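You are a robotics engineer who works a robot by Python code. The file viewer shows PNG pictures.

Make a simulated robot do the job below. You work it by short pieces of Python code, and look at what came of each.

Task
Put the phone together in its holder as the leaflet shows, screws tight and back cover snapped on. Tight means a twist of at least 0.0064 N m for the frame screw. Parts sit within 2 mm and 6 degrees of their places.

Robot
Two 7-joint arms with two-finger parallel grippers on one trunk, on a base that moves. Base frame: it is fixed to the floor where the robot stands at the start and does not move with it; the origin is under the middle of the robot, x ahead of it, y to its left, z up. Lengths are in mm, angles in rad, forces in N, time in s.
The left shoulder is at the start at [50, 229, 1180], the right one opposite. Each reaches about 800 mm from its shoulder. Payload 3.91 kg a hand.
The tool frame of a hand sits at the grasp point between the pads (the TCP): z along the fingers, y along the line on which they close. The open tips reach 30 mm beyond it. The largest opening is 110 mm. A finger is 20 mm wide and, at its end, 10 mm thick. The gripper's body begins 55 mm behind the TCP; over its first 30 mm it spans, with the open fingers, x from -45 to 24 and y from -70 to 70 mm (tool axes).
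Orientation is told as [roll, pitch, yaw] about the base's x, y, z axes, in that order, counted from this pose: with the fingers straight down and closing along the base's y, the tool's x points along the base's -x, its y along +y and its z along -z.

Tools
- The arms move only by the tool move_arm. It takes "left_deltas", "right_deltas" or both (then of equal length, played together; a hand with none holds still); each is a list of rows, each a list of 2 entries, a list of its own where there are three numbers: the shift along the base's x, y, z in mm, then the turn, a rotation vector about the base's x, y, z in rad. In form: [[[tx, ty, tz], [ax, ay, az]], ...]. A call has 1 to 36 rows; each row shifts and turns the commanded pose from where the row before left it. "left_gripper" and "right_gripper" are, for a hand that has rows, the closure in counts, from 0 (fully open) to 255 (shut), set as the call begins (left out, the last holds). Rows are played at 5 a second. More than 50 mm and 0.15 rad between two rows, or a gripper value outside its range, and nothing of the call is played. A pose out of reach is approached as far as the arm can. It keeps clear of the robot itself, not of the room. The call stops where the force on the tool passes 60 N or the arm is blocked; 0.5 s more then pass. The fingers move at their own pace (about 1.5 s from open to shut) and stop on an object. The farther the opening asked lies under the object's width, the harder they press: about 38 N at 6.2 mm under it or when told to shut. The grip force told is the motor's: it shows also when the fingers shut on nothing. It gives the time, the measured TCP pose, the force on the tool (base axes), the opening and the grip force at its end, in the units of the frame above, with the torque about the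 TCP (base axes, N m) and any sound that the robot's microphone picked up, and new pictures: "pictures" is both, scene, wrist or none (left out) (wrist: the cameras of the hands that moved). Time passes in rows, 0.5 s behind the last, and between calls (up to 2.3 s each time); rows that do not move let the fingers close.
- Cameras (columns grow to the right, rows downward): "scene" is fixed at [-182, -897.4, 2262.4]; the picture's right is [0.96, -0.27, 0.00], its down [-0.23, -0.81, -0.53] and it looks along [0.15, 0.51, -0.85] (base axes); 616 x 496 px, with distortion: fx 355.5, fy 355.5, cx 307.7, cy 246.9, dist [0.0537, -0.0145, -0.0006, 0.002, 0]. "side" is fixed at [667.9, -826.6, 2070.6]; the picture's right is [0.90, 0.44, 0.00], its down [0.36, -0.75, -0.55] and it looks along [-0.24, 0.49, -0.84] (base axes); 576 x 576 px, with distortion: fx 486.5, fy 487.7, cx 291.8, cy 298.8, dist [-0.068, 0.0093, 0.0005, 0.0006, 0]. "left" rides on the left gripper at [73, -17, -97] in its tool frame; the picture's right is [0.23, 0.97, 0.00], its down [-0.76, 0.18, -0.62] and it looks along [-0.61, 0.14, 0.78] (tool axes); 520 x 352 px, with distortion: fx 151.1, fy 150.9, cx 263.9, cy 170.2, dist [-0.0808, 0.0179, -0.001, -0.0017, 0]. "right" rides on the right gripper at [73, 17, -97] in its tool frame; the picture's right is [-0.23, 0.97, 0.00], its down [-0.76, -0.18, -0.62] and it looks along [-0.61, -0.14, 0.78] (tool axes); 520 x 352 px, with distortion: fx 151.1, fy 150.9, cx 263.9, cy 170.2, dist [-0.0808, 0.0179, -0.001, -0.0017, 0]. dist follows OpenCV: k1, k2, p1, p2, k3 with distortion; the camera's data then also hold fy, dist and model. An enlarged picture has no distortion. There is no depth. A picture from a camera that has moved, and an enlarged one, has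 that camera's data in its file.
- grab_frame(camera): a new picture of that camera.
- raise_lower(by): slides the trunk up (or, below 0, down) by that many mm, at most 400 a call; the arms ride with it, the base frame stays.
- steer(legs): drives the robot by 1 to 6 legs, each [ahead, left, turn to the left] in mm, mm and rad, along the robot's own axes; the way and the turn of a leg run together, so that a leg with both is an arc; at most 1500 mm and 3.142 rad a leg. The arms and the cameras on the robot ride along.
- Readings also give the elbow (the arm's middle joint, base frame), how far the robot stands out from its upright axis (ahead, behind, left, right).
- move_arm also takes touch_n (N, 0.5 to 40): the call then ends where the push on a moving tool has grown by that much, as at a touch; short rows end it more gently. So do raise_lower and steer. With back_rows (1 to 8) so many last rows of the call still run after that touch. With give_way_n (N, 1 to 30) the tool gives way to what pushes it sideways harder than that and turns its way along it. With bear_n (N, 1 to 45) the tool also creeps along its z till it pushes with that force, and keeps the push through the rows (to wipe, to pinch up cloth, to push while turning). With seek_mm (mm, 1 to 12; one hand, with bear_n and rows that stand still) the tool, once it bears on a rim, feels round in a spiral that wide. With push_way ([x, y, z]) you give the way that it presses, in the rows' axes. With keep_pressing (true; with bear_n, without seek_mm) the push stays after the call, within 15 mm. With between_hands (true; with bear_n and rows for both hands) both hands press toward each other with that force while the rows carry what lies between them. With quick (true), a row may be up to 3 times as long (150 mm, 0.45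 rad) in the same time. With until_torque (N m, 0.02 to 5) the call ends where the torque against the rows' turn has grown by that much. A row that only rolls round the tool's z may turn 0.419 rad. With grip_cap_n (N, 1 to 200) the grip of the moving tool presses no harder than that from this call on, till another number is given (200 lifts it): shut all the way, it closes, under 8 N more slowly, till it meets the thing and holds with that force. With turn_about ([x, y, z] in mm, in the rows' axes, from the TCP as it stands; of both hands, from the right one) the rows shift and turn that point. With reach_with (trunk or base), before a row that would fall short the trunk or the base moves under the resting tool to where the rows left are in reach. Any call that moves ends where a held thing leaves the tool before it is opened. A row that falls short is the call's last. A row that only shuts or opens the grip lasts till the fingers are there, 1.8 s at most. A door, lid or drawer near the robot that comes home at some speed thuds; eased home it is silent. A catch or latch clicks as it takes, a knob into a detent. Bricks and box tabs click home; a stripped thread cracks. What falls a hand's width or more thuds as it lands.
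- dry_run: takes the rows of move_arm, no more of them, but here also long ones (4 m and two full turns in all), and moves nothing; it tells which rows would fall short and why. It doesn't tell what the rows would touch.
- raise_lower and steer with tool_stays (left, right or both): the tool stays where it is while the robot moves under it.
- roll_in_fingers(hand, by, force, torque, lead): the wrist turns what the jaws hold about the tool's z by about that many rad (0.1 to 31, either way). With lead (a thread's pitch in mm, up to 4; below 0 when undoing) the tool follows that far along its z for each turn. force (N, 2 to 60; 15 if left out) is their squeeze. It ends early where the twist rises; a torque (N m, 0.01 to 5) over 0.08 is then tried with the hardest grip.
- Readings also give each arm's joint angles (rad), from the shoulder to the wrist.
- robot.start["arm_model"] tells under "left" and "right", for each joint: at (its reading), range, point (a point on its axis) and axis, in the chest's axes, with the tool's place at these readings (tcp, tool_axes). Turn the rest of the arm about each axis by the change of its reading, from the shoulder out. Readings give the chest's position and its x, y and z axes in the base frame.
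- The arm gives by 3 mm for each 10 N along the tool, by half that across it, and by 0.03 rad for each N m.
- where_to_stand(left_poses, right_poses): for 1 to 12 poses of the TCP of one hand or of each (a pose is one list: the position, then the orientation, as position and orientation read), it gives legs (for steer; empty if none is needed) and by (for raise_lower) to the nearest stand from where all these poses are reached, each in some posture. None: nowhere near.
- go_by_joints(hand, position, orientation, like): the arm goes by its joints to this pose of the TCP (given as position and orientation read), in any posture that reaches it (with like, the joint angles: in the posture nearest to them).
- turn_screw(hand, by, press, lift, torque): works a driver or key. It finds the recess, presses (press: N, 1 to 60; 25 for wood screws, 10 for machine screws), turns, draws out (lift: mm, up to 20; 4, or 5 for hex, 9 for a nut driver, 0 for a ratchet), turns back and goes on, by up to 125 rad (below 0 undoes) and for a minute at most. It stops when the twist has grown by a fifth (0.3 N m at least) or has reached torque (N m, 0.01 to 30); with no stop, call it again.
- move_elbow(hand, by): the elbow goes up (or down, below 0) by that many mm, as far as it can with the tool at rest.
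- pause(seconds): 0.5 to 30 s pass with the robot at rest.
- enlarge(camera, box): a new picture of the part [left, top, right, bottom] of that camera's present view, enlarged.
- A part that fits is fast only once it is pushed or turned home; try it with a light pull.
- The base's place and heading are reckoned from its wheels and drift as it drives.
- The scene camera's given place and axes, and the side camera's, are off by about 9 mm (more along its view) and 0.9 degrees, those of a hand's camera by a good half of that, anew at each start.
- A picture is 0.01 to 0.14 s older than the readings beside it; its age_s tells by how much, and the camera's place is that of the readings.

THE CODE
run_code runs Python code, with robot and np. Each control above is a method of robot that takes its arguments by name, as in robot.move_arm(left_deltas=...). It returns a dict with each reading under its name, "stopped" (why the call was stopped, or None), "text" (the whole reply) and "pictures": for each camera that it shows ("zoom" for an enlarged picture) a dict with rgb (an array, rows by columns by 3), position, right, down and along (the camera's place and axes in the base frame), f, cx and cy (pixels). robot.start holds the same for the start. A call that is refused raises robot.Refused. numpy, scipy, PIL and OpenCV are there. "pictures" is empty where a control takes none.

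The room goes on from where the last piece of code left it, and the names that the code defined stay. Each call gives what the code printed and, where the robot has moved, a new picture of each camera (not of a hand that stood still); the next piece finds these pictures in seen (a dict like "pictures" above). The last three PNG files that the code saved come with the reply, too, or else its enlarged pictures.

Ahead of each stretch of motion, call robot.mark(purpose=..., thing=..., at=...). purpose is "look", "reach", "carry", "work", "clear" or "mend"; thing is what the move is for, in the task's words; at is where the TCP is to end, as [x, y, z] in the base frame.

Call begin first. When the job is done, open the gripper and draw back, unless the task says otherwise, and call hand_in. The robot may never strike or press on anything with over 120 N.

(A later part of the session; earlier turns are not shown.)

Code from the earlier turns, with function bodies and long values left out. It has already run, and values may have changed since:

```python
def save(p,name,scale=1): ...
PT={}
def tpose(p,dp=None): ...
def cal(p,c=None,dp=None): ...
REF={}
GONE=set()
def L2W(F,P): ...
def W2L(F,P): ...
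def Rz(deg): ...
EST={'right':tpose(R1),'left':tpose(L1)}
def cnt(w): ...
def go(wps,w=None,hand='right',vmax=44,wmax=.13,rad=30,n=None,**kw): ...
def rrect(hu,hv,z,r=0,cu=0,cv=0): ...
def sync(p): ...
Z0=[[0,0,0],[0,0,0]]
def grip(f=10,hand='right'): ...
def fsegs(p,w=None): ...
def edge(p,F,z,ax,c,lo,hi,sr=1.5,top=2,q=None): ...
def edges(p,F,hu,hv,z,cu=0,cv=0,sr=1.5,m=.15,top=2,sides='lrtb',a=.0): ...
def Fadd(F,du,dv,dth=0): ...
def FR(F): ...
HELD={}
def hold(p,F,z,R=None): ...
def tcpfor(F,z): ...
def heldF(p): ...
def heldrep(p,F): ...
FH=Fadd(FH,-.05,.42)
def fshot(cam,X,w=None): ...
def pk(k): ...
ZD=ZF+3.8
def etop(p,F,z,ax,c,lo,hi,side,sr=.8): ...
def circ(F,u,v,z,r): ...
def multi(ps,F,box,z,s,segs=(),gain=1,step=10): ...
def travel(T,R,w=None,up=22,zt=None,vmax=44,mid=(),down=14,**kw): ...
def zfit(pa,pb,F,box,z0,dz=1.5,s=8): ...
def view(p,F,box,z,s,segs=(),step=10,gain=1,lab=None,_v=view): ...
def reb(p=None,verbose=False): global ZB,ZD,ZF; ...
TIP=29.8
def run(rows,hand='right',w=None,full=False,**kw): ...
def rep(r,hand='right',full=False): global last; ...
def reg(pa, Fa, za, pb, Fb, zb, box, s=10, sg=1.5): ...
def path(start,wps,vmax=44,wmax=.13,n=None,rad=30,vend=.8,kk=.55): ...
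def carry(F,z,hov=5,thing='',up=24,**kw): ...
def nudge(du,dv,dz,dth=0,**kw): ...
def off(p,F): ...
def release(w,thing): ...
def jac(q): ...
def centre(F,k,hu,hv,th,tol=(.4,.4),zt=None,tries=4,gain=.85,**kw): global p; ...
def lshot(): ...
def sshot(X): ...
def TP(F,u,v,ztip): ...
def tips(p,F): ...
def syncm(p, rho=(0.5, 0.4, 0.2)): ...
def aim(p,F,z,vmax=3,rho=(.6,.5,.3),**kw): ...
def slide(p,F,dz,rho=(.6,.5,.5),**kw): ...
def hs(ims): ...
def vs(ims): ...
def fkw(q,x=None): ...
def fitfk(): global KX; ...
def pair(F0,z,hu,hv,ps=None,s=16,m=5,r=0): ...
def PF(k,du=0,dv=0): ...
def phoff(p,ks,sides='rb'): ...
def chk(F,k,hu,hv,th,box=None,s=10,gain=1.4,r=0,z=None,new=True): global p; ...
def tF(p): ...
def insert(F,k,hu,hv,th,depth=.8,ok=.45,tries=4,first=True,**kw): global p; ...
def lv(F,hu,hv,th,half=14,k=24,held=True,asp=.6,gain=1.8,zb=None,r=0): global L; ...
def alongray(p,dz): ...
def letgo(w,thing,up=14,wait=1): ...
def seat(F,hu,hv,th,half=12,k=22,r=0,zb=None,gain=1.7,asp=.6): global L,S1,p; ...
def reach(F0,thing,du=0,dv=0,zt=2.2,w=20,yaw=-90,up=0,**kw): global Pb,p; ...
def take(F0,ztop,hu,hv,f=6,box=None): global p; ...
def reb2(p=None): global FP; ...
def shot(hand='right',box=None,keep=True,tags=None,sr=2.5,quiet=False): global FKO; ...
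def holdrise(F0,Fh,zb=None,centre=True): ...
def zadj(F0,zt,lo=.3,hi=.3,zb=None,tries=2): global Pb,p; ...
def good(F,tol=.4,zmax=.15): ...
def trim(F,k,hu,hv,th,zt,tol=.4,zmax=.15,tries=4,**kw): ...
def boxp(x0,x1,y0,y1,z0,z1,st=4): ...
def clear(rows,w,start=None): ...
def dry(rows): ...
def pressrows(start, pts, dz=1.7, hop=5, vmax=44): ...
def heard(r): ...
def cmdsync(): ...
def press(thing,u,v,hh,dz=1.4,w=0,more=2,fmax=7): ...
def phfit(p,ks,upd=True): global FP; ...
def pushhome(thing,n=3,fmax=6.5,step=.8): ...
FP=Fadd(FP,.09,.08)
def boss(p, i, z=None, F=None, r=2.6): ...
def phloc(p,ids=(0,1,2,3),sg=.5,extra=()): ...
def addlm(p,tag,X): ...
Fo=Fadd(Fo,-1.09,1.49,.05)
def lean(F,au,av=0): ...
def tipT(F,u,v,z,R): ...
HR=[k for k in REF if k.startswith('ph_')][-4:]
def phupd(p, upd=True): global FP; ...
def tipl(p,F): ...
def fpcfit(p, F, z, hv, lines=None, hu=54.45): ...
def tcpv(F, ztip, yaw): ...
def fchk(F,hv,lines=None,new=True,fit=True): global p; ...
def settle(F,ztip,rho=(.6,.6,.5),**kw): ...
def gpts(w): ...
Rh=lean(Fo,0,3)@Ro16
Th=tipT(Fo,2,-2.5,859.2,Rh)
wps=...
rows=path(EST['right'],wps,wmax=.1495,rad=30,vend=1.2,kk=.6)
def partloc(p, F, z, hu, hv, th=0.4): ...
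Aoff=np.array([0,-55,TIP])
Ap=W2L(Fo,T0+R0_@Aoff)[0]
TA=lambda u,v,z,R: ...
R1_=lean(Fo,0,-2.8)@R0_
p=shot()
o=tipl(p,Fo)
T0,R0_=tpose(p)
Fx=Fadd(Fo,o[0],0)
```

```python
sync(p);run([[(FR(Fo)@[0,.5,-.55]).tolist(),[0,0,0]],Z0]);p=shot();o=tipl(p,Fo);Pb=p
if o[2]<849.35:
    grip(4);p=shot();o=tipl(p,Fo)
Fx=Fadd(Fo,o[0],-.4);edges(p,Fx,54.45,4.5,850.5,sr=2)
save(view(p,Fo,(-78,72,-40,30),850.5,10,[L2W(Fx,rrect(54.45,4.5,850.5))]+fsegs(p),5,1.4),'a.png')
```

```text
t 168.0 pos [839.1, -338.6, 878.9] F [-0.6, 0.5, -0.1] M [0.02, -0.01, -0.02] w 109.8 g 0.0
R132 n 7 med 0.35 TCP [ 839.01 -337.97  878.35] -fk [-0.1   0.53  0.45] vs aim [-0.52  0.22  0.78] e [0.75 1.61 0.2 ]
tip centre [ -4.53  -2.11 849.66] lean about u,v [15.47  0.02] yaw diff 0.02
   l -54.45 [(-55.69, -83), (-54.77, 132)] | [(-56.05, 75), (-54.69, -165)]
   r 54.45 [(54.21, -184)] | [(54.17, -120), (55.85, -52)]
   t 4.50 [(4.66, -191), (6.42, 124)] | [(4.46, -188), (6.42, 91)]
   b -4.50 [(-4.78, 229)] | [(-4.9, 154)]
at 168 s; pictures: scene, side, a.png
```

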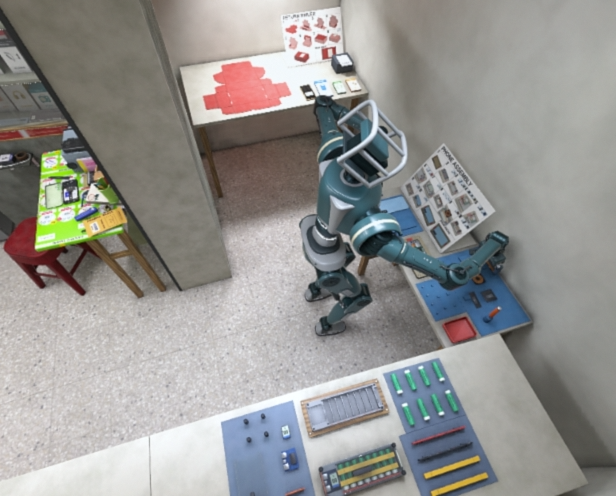

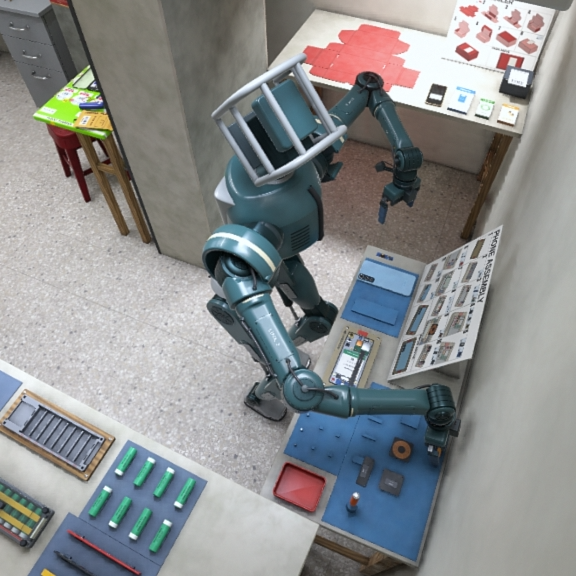

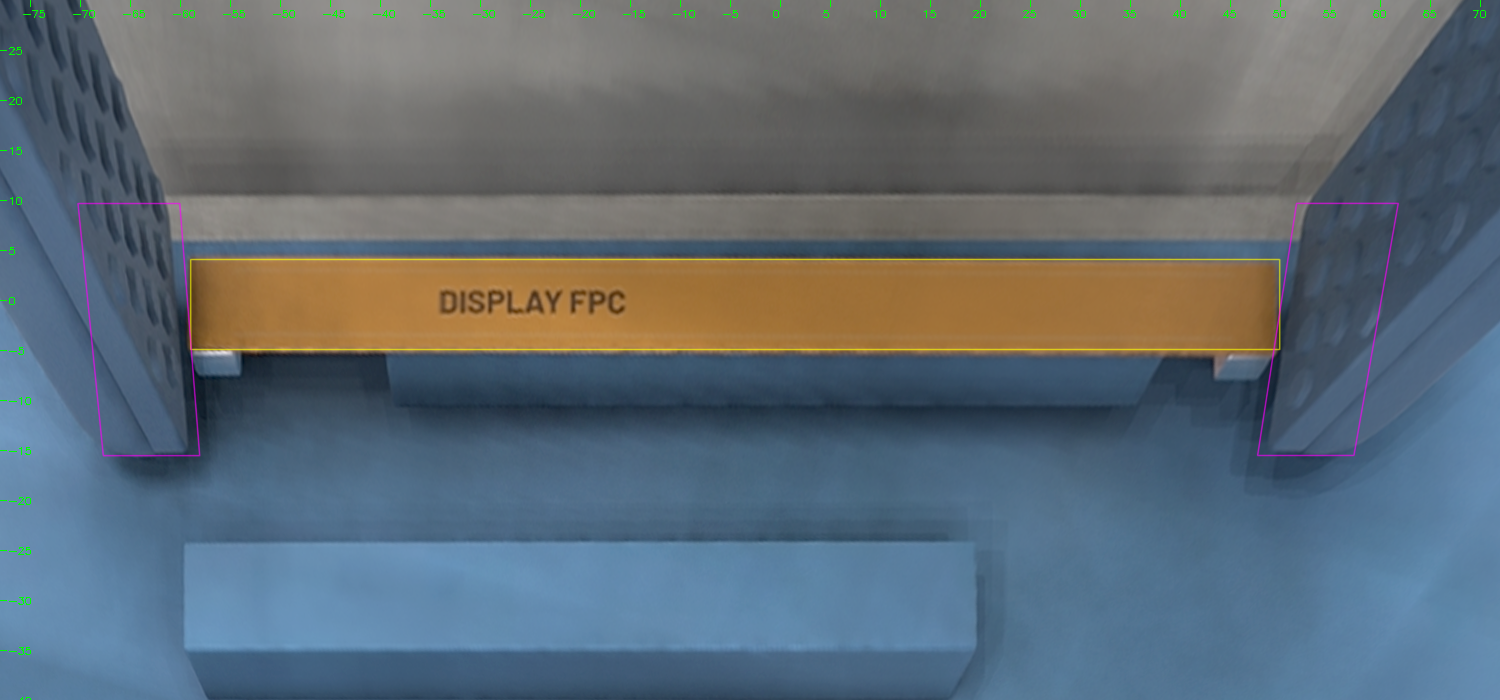

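```python
sync(p);run([[(FR(Fo)@[0,.4,-.6]).tolist(),[0,0,0]],Z0]);p=shot();o=tipl(p,Fo);Pb=p
if o[2]<849.45:
    grip(4);p=shot();o=tipl(p,Fo)
Fx=Fadd(Fo,o[0],-.4);edges(p,Fx,54.45,4.5,850.5,sr=2)
save(view(p,Fo,(-78,72,-40,30),850.5,10,[L2W(Fx,rrect(54.45,4.5,850.5))]+fsegs(p),5,1.4),'a.png')
```

```text
t 168.5 pos [839.4, -337.4, 876.8] F [0.2, -0.4, -0.6] M [0.01, -0.02, 0.0] w 109.8 g 0.1
R133 n 7 med 0.23 TCP [ 840.   -336.77  877.1 ] -fk [-0.91  0.4  -0.1 ] vs aim [ 0.59  1.18 -0.65] e [ 1.34  2.79 -0.45]
tip centre [ -5.7   -0.99 848.43] lean about u,v [15.62  0.06] yaw diff 0.12
t 169.2 pos [839.2, -337.0, 876.4] F [-0.07, 0.16, 0.05] M [-0.03, 0.0, 0.04] w 109.0 g 6.3
R134 n 7 med 0.33 TCP [ 840.09 -336.68  876.95] -fk [-0.52  0.5   0.32] vs aim [ 0.68  1.27 -0.81] e [ 1.43  2.88 -0.6 ]
tip centre [ -5.78  -0.92 848.27] lean about u,v [15.56  0.03] yaw diff 0.03
   l -54.45 [(-56.17, -94), (-54.69, 65)] | [(-55.05, 56), (-54.65, -114)]
   r 54.45 [(54.45, -123), (55.93, 30)] | [(54.45, -119)]
   t 4.50 [(4.78, -202)] | [(4.74, -208)]
   b -4.50 [(-4.74, 254)] | [(-4.62, 162)]
at 169 s; pictures: scene, side, a.png
```

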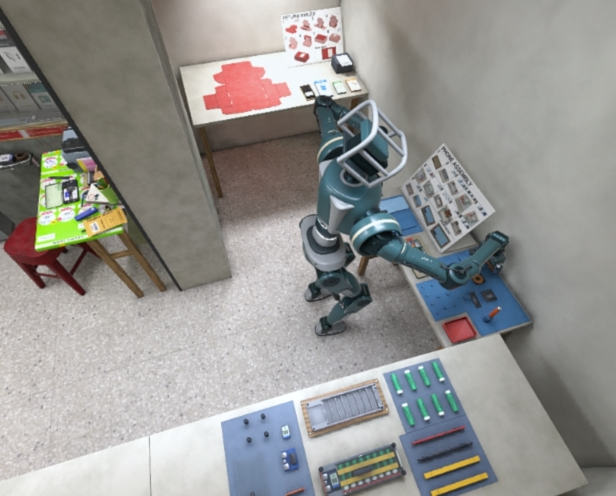

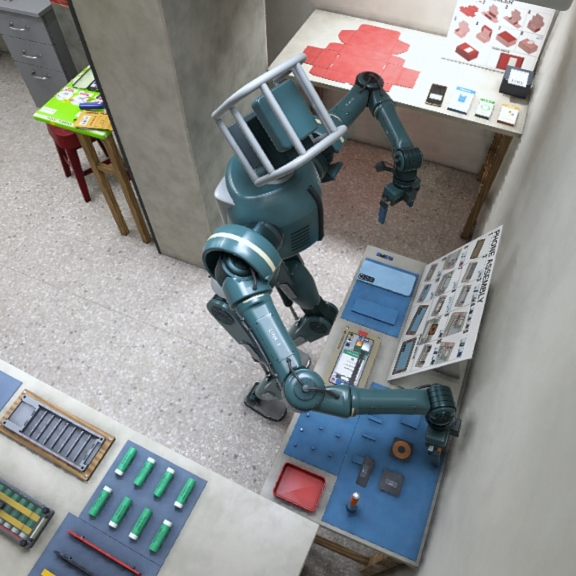

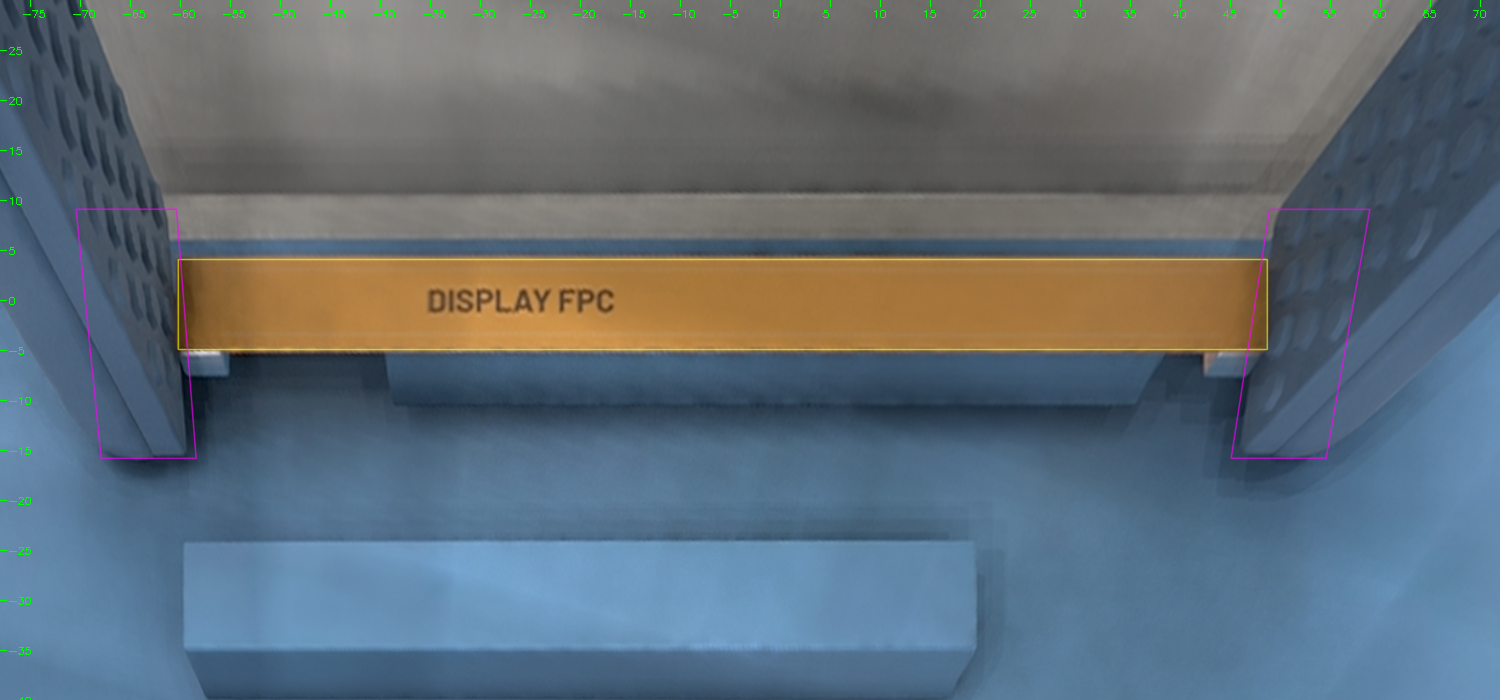

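```python
def ofit(p,F,z,hu=54.45):
    for it in range(2):
        l=edge(p,F,z,'u',-hu,-3,3,1,2);r=edge(p,F,z,'u',hu,-3,3,1,2)
        t=[edge(p,F,z,'v',4.55,a,a+25,1.5,1)[0][0] for a in(-45,20)]
        l=min(l,key=lambda e:abs(e[0]+hu))[0];r=min(r,key=lambda e:abs(e[0]-hu))[0];F=Fadd(F,(l+r)/2,np.mean(t)-4.55,np.degrees((t[1]-t[0])/65))
    print('length %.2f'%(r-l));return F
Fh=ofit(p,Fx,850.65);hold(p,Fh,850.65);print(HELD['t'],W2L(Fo,[Fh[0],Fh[1],0]),Fh[2]-Fo[2]);Pg=p;Fg=Fh
EM=np.array([1.3,1.6,-.4]);syncm(p,(0,0,0));F=Fadd(FP,15.95,-.95);T,R=tcpfor(F,ZD+8);T0=EST['right'][0]
rows=path(EST['right'],[(T0+[-4,0,26],None),([610,-325,T0[2]+34],R),([T[0],T[1],T[2]+12],None),(T,None)],rad=25,vmax=40);clear(rows,109);dry(rows);save(p,'a.png',.1)
```

```text
length 108.94
[-1.19  0.12 27.66] [[-5.9  -0.36  0.  ]] -0.07051788247764001
14 rows; clearance {'leaflet': (20.1, 5), 'wall': (8.1, 0), 'driver': (164.9, 4), 'table': (4.5, 0)}
every row is in reach
at 169 s; pictures: scene, side, a.png
```

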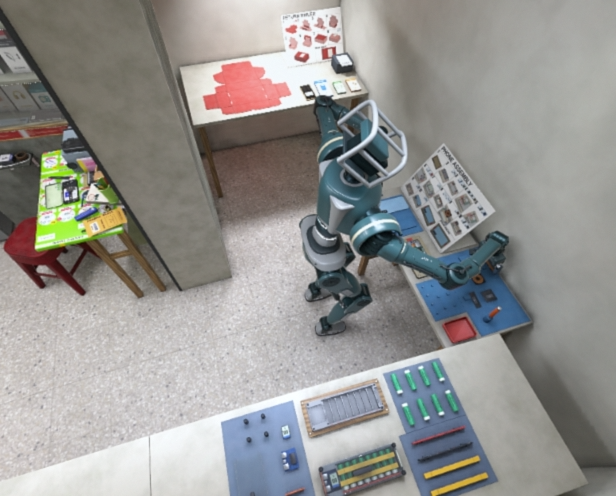

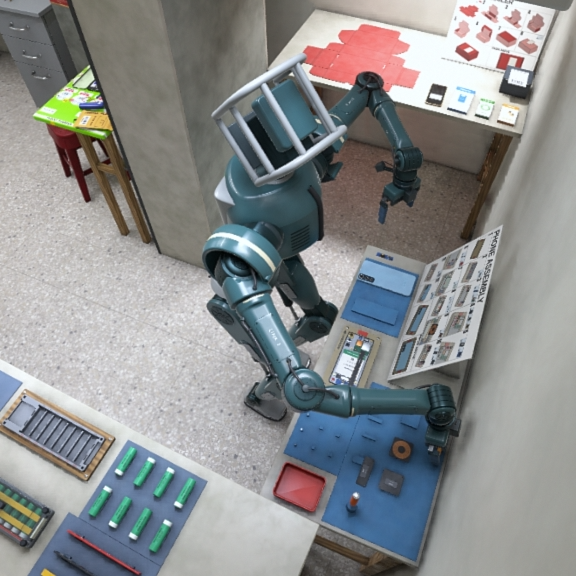

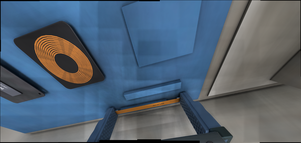

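```python
T,R=tcpfor(F,ZD+9)
rows=path(EST['right'],[(T0+[-4,0,26],None),([610,-325,T0[2]+34],R),([T[0],T[1],T[2]+12],None),(T,None)],rad=25,vmax=40)
robot.mark(purpose='carry',thing='DISPLAY FPC',at=(T-[0,0,3.5]).tolist());run(rows)
def ochk():
    global p
    p=shot();phupd(p);F=Fadd(FP,15.95,-.95);Fh,zh=heldF(p);heldrep(p,F);print('top %.2f over deck'%(zh-ZD));Fx=ofit(p,Fh,zh);print('seen',W2L(F,[Fx[0],Fx[1],0])[0][:2],Fx[2]-F[2],'bosses',[boss(p,i,r=2.68)[0] for i in(1,2,3)])
    save(view(p,FP,(-85,90,-42,42),ZD+.5,8,[(L2W(F,rrect(54.45,4.5,ZD+.5)),(0,255,255)),L2W(Fh,rrect(54.45,4.5,zh))],5,1.4),'a.png');return F
F=ochk()
```

```text
t 172.3 pos [549.6, -246.1, 893.8] F [0.9, -0.5, -0.1] M [0.0, 0.0, 0.0] w 109.0 g 7.0
   (trunk moved)
R135 n 34 med 0.13 TCP [ 550.1  -246.09  893.61] -fk [0.18 0.64 0.01] vs aim [-0.96  0.95  0.33] e [ 0.34  2.55 -0.07]
phone lm 1 fixed 33 hand [0.01 0.   0.  ] frame moved [0.01 0.11 0.09] med 0.12
frame in holder [0.01 0.1 ] 0.09
held part in target frame [ -1.    -1.03 867.32] turn about u,v,z [ 0.01 -0.02 -0.16]
top 9.34 over deck
length 109.06
seen [-1.06 -1.15] -0.30037712288771434 bosses [array([0.05, 0.07]), array([ 0.09, -0.13]), array([-0.01, -0.04])]
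at 172 s; pictures: scene, right, side, a.png
```

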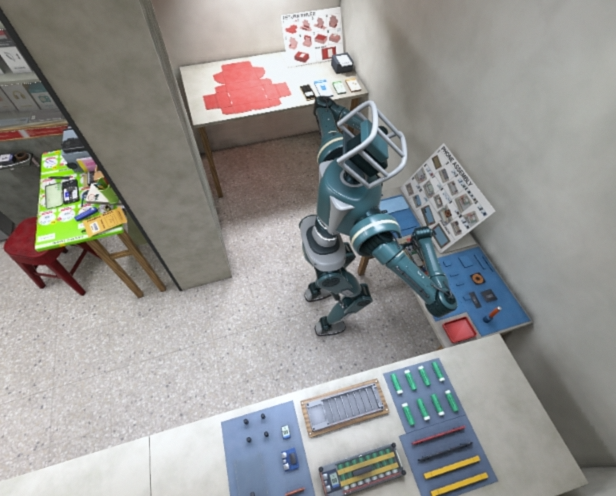

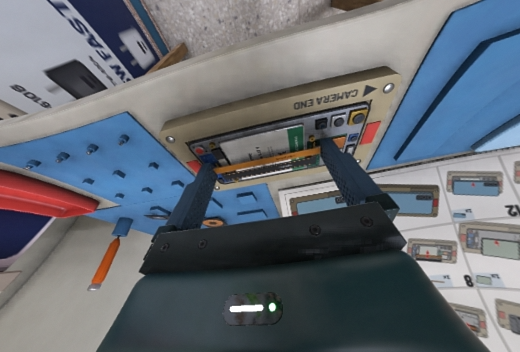

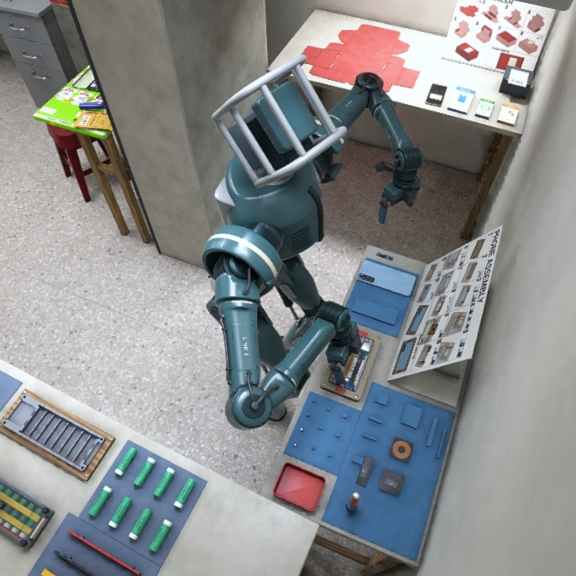

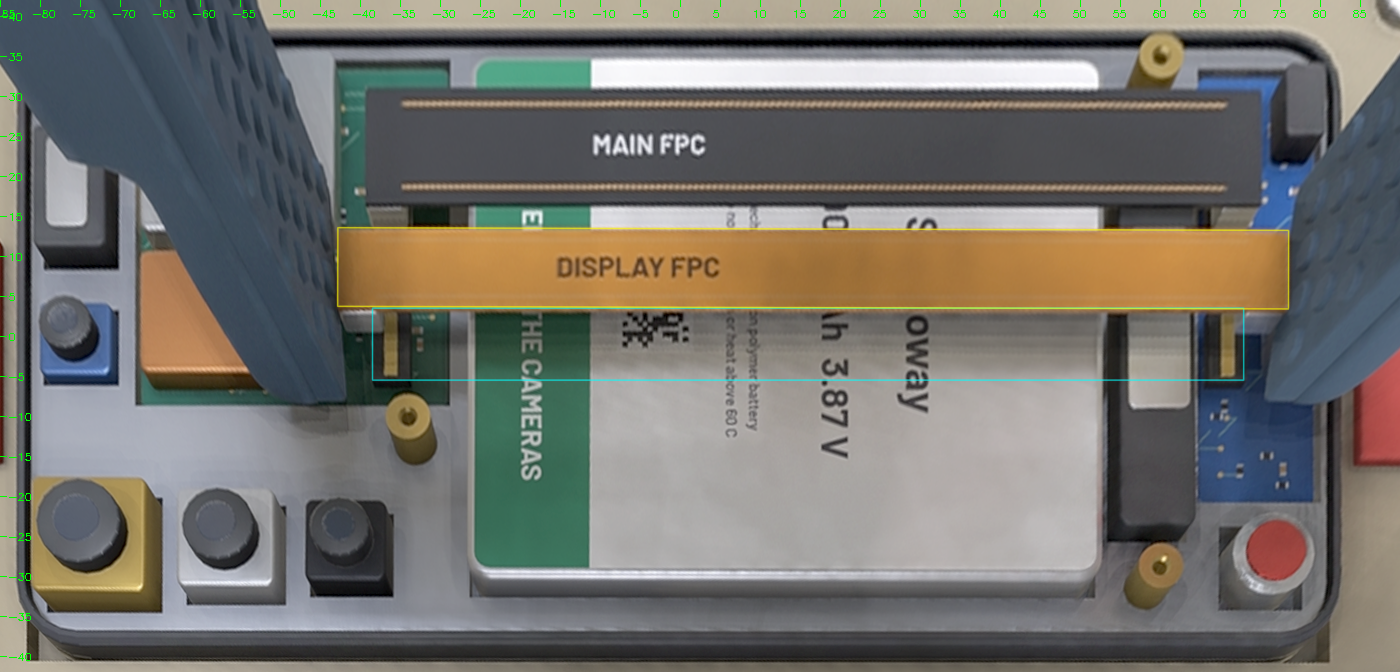

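```python
def setFP(Fn):
    global FP
    for k in REF:
        if k[:2]=='ph' and k not in HR: PT[k]=L2W(Fn,W2L(FP,PT[k]))[0]
    FP=list(Fn)
setFP(Fadd(FH,.05,.03,.02));_pu=phupd
def phupd(p,upd=False): return None
F=Fadd(FP,15.95,-.95);aim(p,F,ZD+5.9,rho=(.7,.7,.5));F=ochk()
```

```text
t 173.0 pos [550.6, -247.8, 890.2] F [-0.4, 0.0, 0.3] M [-0.01, -0.07, -0.01] w 109.0 g 7.6
R136 n 33 med 0.16 TCP [ 551.19 -247.6   890.76] -fk [ 0.05 -0.1  -0.06] vs aim [ 0.09 -0.51  0.58] e [0.73 1.76 0.35]
held part in target frame [  0.48   0.06 864.46] turn about u,v,z [-0.01  0.04 -0.03]
top 6.48 over deck
length 108.98
seen [ 0.44 -0.06] -0.09833521620981056 bosses [array([0.01, 0.1 ]), array([ 0.02, -0.  ]), array([-0. ,  0.1])]
at 173 s; pictures: scene, side, a.png
```

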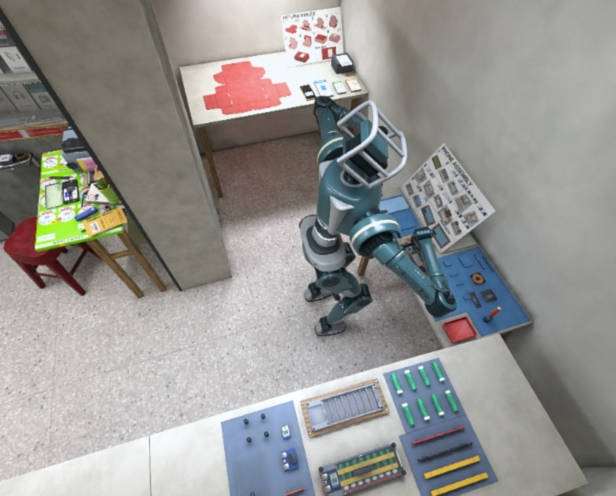

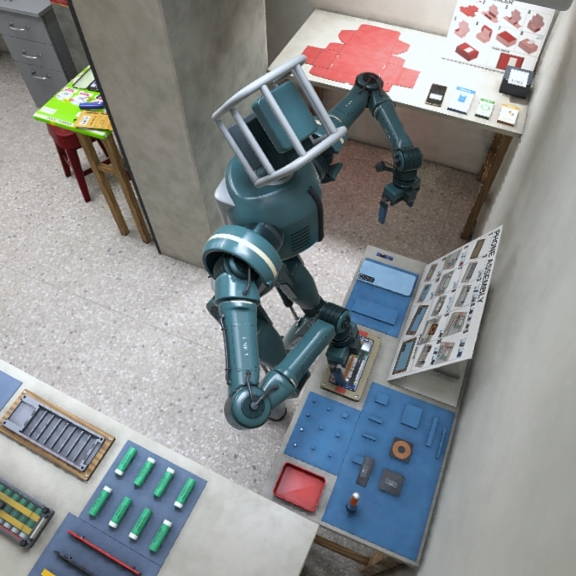

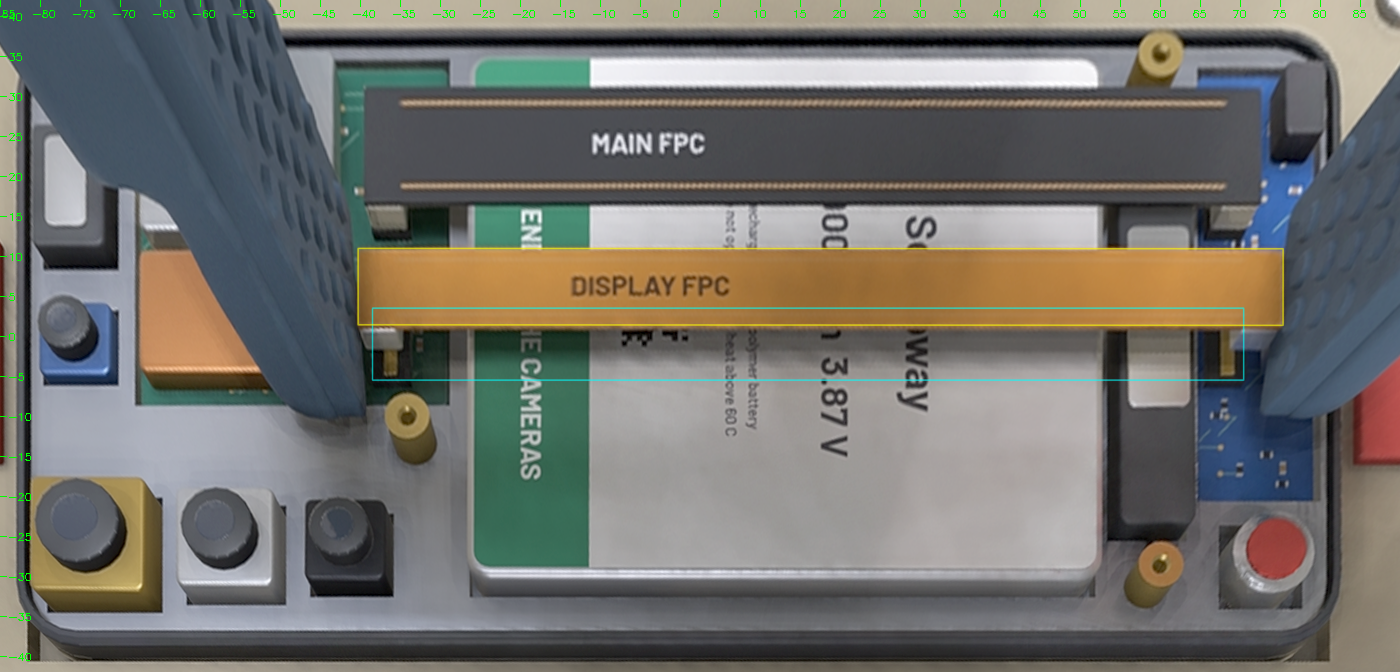

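```python
syncm(p,(.8,.8,.5));T0,R0_=EST['right'];o=W2L(F,T0+R0_@HELD['t'])[0];dz=ZD+5.35-o[2]
run([[(FR(F)@[-o[0],-o[1],.4*dz]).tolist(),[0,0,0]],[[0,0,.6*dz],[0,0,0]],Z0]);F=ochk()
```

```text
t 173.7 pos [549.9, -248.1, 890.2] F [-0.1, -1.6, 2.0] M [-0.21, -0.01, -0.03] w 109.0 g 6.7
R137 n 32 med 0.16 TCP [ 551.26 -247.45  890.08] -fk [0.35 0.11 0.41] vs aim [ 0.15 -0.34  0.45] e [0.99 1.39 0.42]
held part in target frame [  0.51   0.13 863.77] turn about u,v,z [-0.02 -0.29 -0.13]
top 5.80 over deck
length 109.06
seen [0.63 0.01] 0.22057262636962927 bosses [array([0.03, 0.11]), array([0.06, 0.01]), array([0.06, 0.11])]
at 174 s; pictures: scene, side, a.png
```

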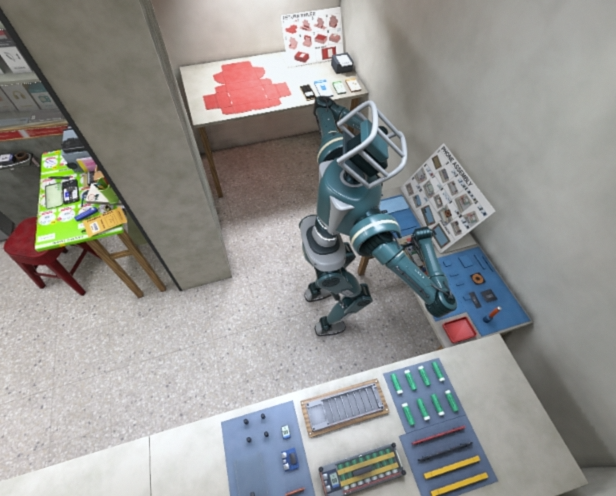

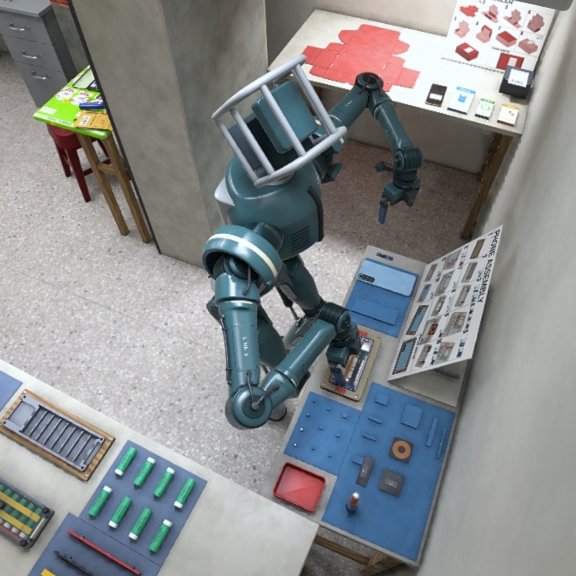

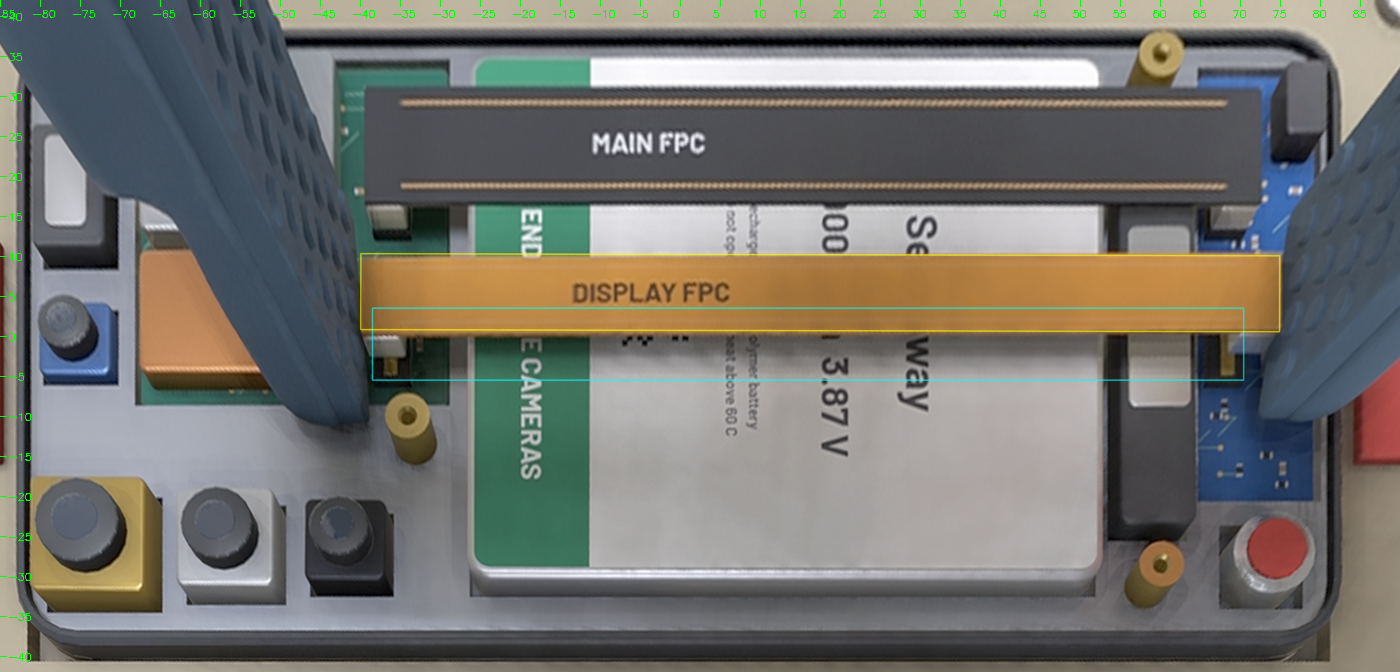

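```python
release(110,'DISPLAY FPC');p=shot()
def olies():
    for z in(3.1,3.6,4.1):
        Fx=ofit(p,F,ZD+z);print(z,'lies',W2L(F,[Fx[0],Fx[1],0])[0][:2],Fx[2]-F[2])
    save(view(p,FP,(-60,90,-25,35),ZD+3.5,10,[(L2W(F,rrect(54.45,4.5,ZD+3.5)),(0,255,255))],5,1.4),'a.png')
olies();tipl(p,F)
```

```text
t 174.1 pos [549.9, -248.0, 890.2] F [-0.54, -1.98, 2.27] M [-0.19, 0.01, -0.04] w 109.0 g 6.6
R138 n 32 med 0.13 TCP [ 551.24 -247.26  890.06] -fk [-0.32 -0.35 -0.4 ] vs aim [ 0.13 -0.15  0.43] e [0.97 1.58 0.41]
length 109.50
3.1 lies [-0.3  -0.74] -1.0930271784034171
length 109.42
3.6 lies [-0.13  0.13] 1.9392417681350937
length 109.90
4.1 lies [ 0.29 -0.46] 1.9392417681350946
tip centre [  0.46  -0.44 861.38] lean about u,v [15.55 -0.29] yaw diff -0.04
at 174 s; pictures: scene, side, a.png
```

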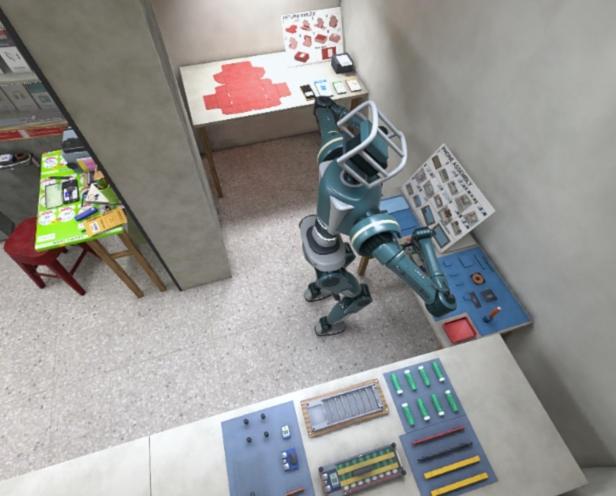

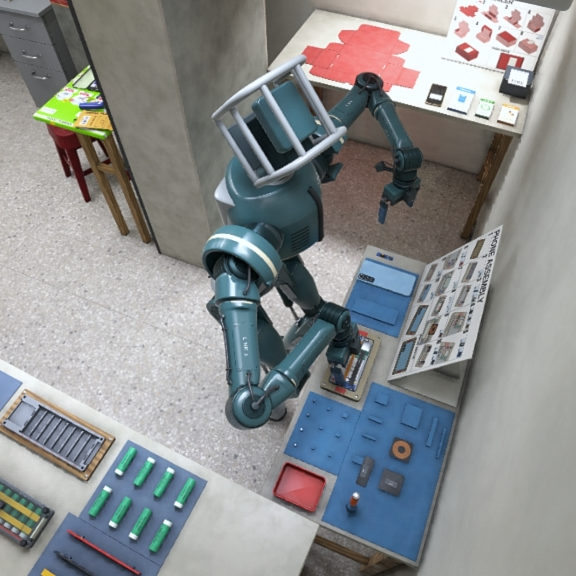

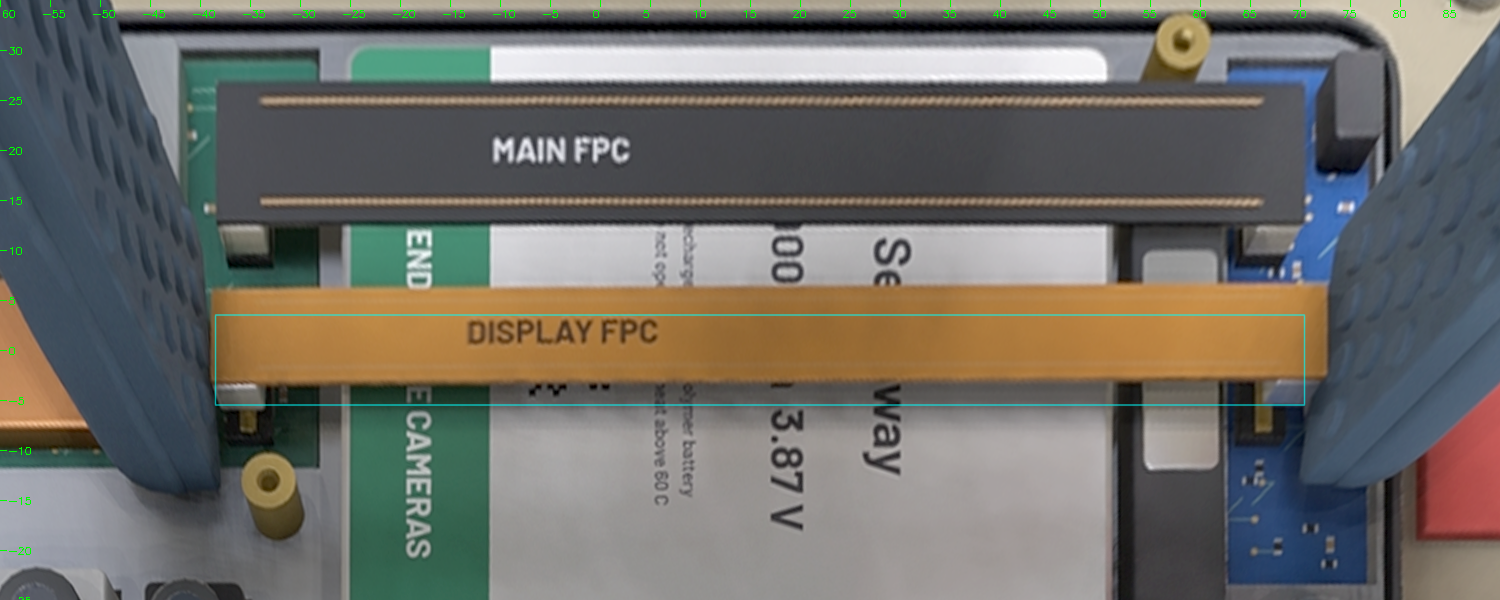

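```python
run([Z0,Z0,Z0],w=110);p=shot();olies();tipl(p,F)
```

```text
t 174.8 pos [549.9, -247.8, 890.2] F [-0.47, -1.99, 1.82] M [-0.16, -0.01, 0.0] w 109.0 g 6.9
R139 n 32 med 0.13 TCP [ 551.23 -247.13  890.07] -fk [-0.17 -0.04 -0.19] vs aim [ 0.13 -0.01  0.44] e [0.97 1.71 0.42]
length 109.58
3.1 lies [0.06 0.04] 0.35258941238819874
length 109.98
3.6 lies [-0.01  0.16] 1.9039828268962737
length 109.46
4.1 lies [-0.09 -0.45] 1.9039828268962746
tip centre [  0.32  -0.44 861.39] lean about u,v [15.55 -0.26] yaw diff -0.03
at 175 s; pictures: scene, side, a.png
```

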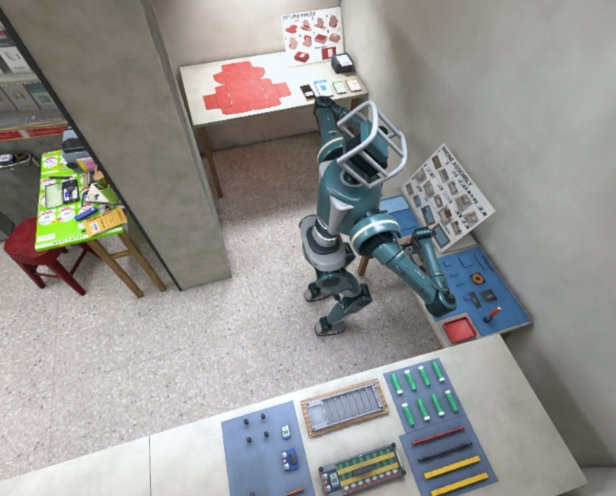

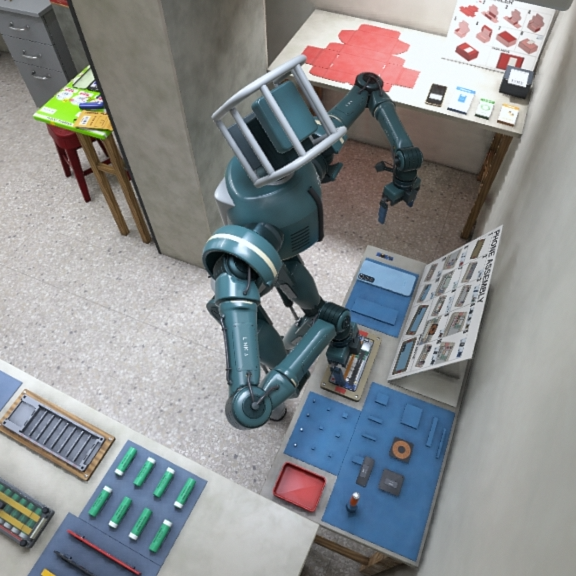

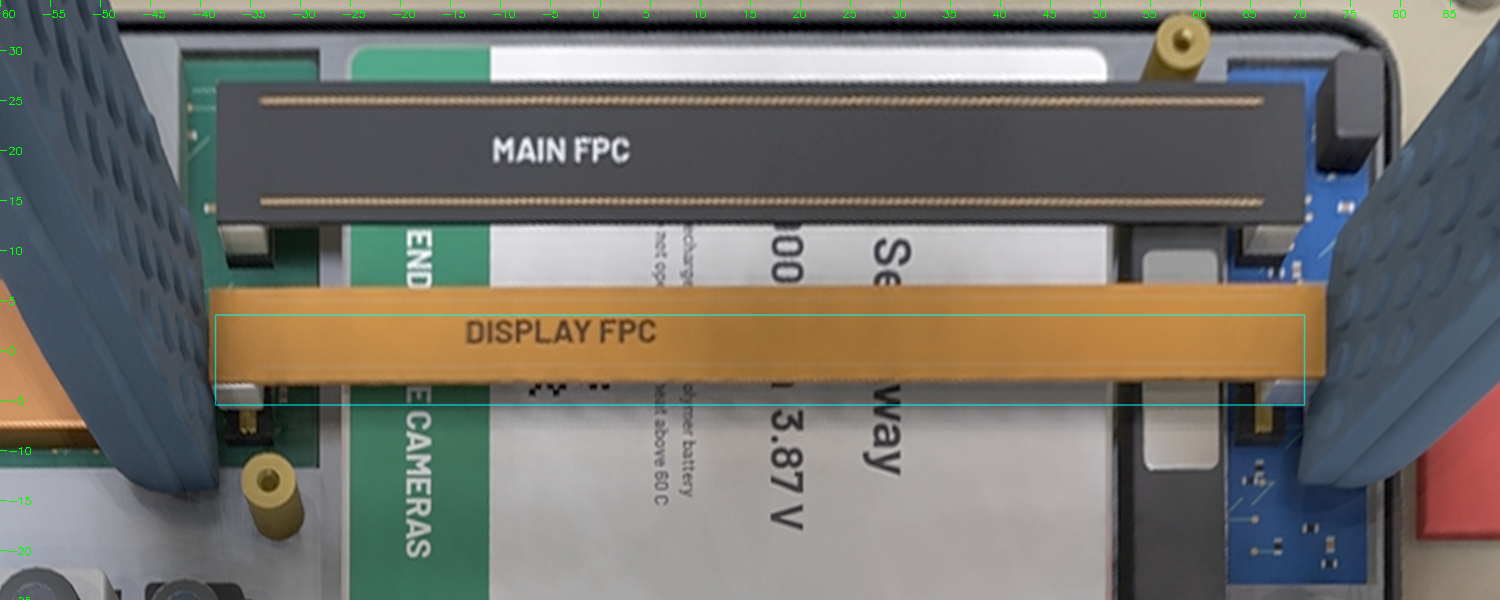

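```python
r=run([Z0,Z0],w=110,grip_cap_n=20,full=True)
```

```text
time_s: 175.3
left_position: [500.6, 262.8, 960.4]
left_orientation: [-0.003, -0.002, -0.493]
left_force: [-0.1, 0.4, 0.0]
left_mean force: [-0.06, -0.01, -0.12]
left_moment: [-0.01, 0.04, -0.01]
left_gripper_width: 110.0
left_grip_force: 0.0
left_joint angles: [1.525, 1.534, -1.642, 2.412, -1.658, 1.492, -2.761]
left_elbow: [290.8, 481.3, 1174.9]
right_position: [549.9, -247.8, 890.2]
right_orientation: [-0.005, -0.275, 0.048]
right_force: [0.4, -2.0, 1.9]
right_mean force: [-0.19, -1.34, 2.22]
right_moment: [-0.15, -0.01, -0.03]
right_gripper_width: 109.0
right_grip_force: 6.8
right_joint angles: [1.042, 1.026, -1.461, 2.41, -2.276, 1.485, -1.789]
right_elbow: [424.3, -539.4, 1091.4]
right joints allow a turn about the tool's z of: [5.411, -1.396]
trunk travel left (down, up): [-400.0, 103.0]
robot x, y, heading: [217.5, -61.4, 0.012]
stands out: [360.0, 295.0, 600.0, 544.0]
chest position: [217.5, -58.5, 1177.2]
chest axes: [[1.0, 0.0091, 0.0002], [-0.0091, 1.0, 0.0], [-0.0002, 0.0, 1.0]]
at 175 s; pictures: scene, side
```

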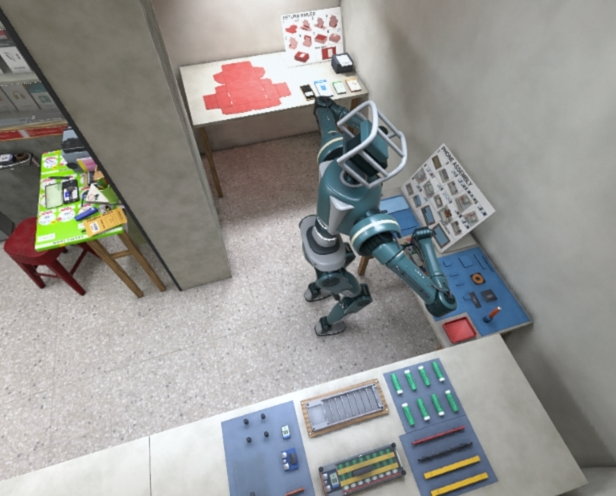

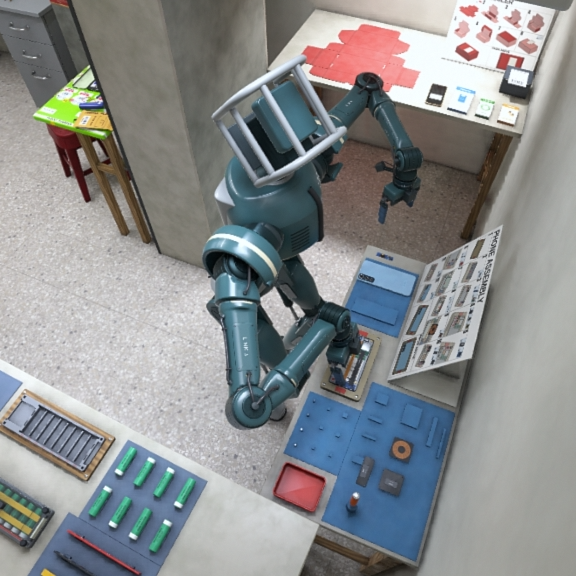

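```python
r=run([Z0],w=0,grip_cap_n=18)
if r['right_grip_force']>10:
    run([Z0,Z0],w=110)
p=shot();olies();tipl(p,F)
```

```text
t 176.0 pos [550.0, -247.9, 890.2] F [-0.38, -0.85, 2.49] M [-0.16, 0.0, 0.01] w 108.5 g 18.7
t 176.5 pos [551.1, -247.3, 889.7] F [-0.37, 0.3, 3.15] M [-0.14, -0.01, -0.01] w 110.1 g 0.1
R140 n 33 med 0.15 TCP [ 551.09 -246.84  890.3 ] -fk [0.43 0.32 0.44] vs aim [-0.02  0.28  0.67] e [0.82 2.01 0.65]
length 109.30
3.1 lies [-0.1   0.42] -0.1762947061940996
length 109.14
3.6 lies [-0.  -0.2] -0.14103576495527959
length 108.58
4.1 lies [-0.08 -0.8 ] -0.14103576495527959
tip centre [ -0.15  -0.54 861.63] lean about u,v [15.61  0.06] yaw diff 0.01
at 177 s; pictures: scene, side, a.png
```

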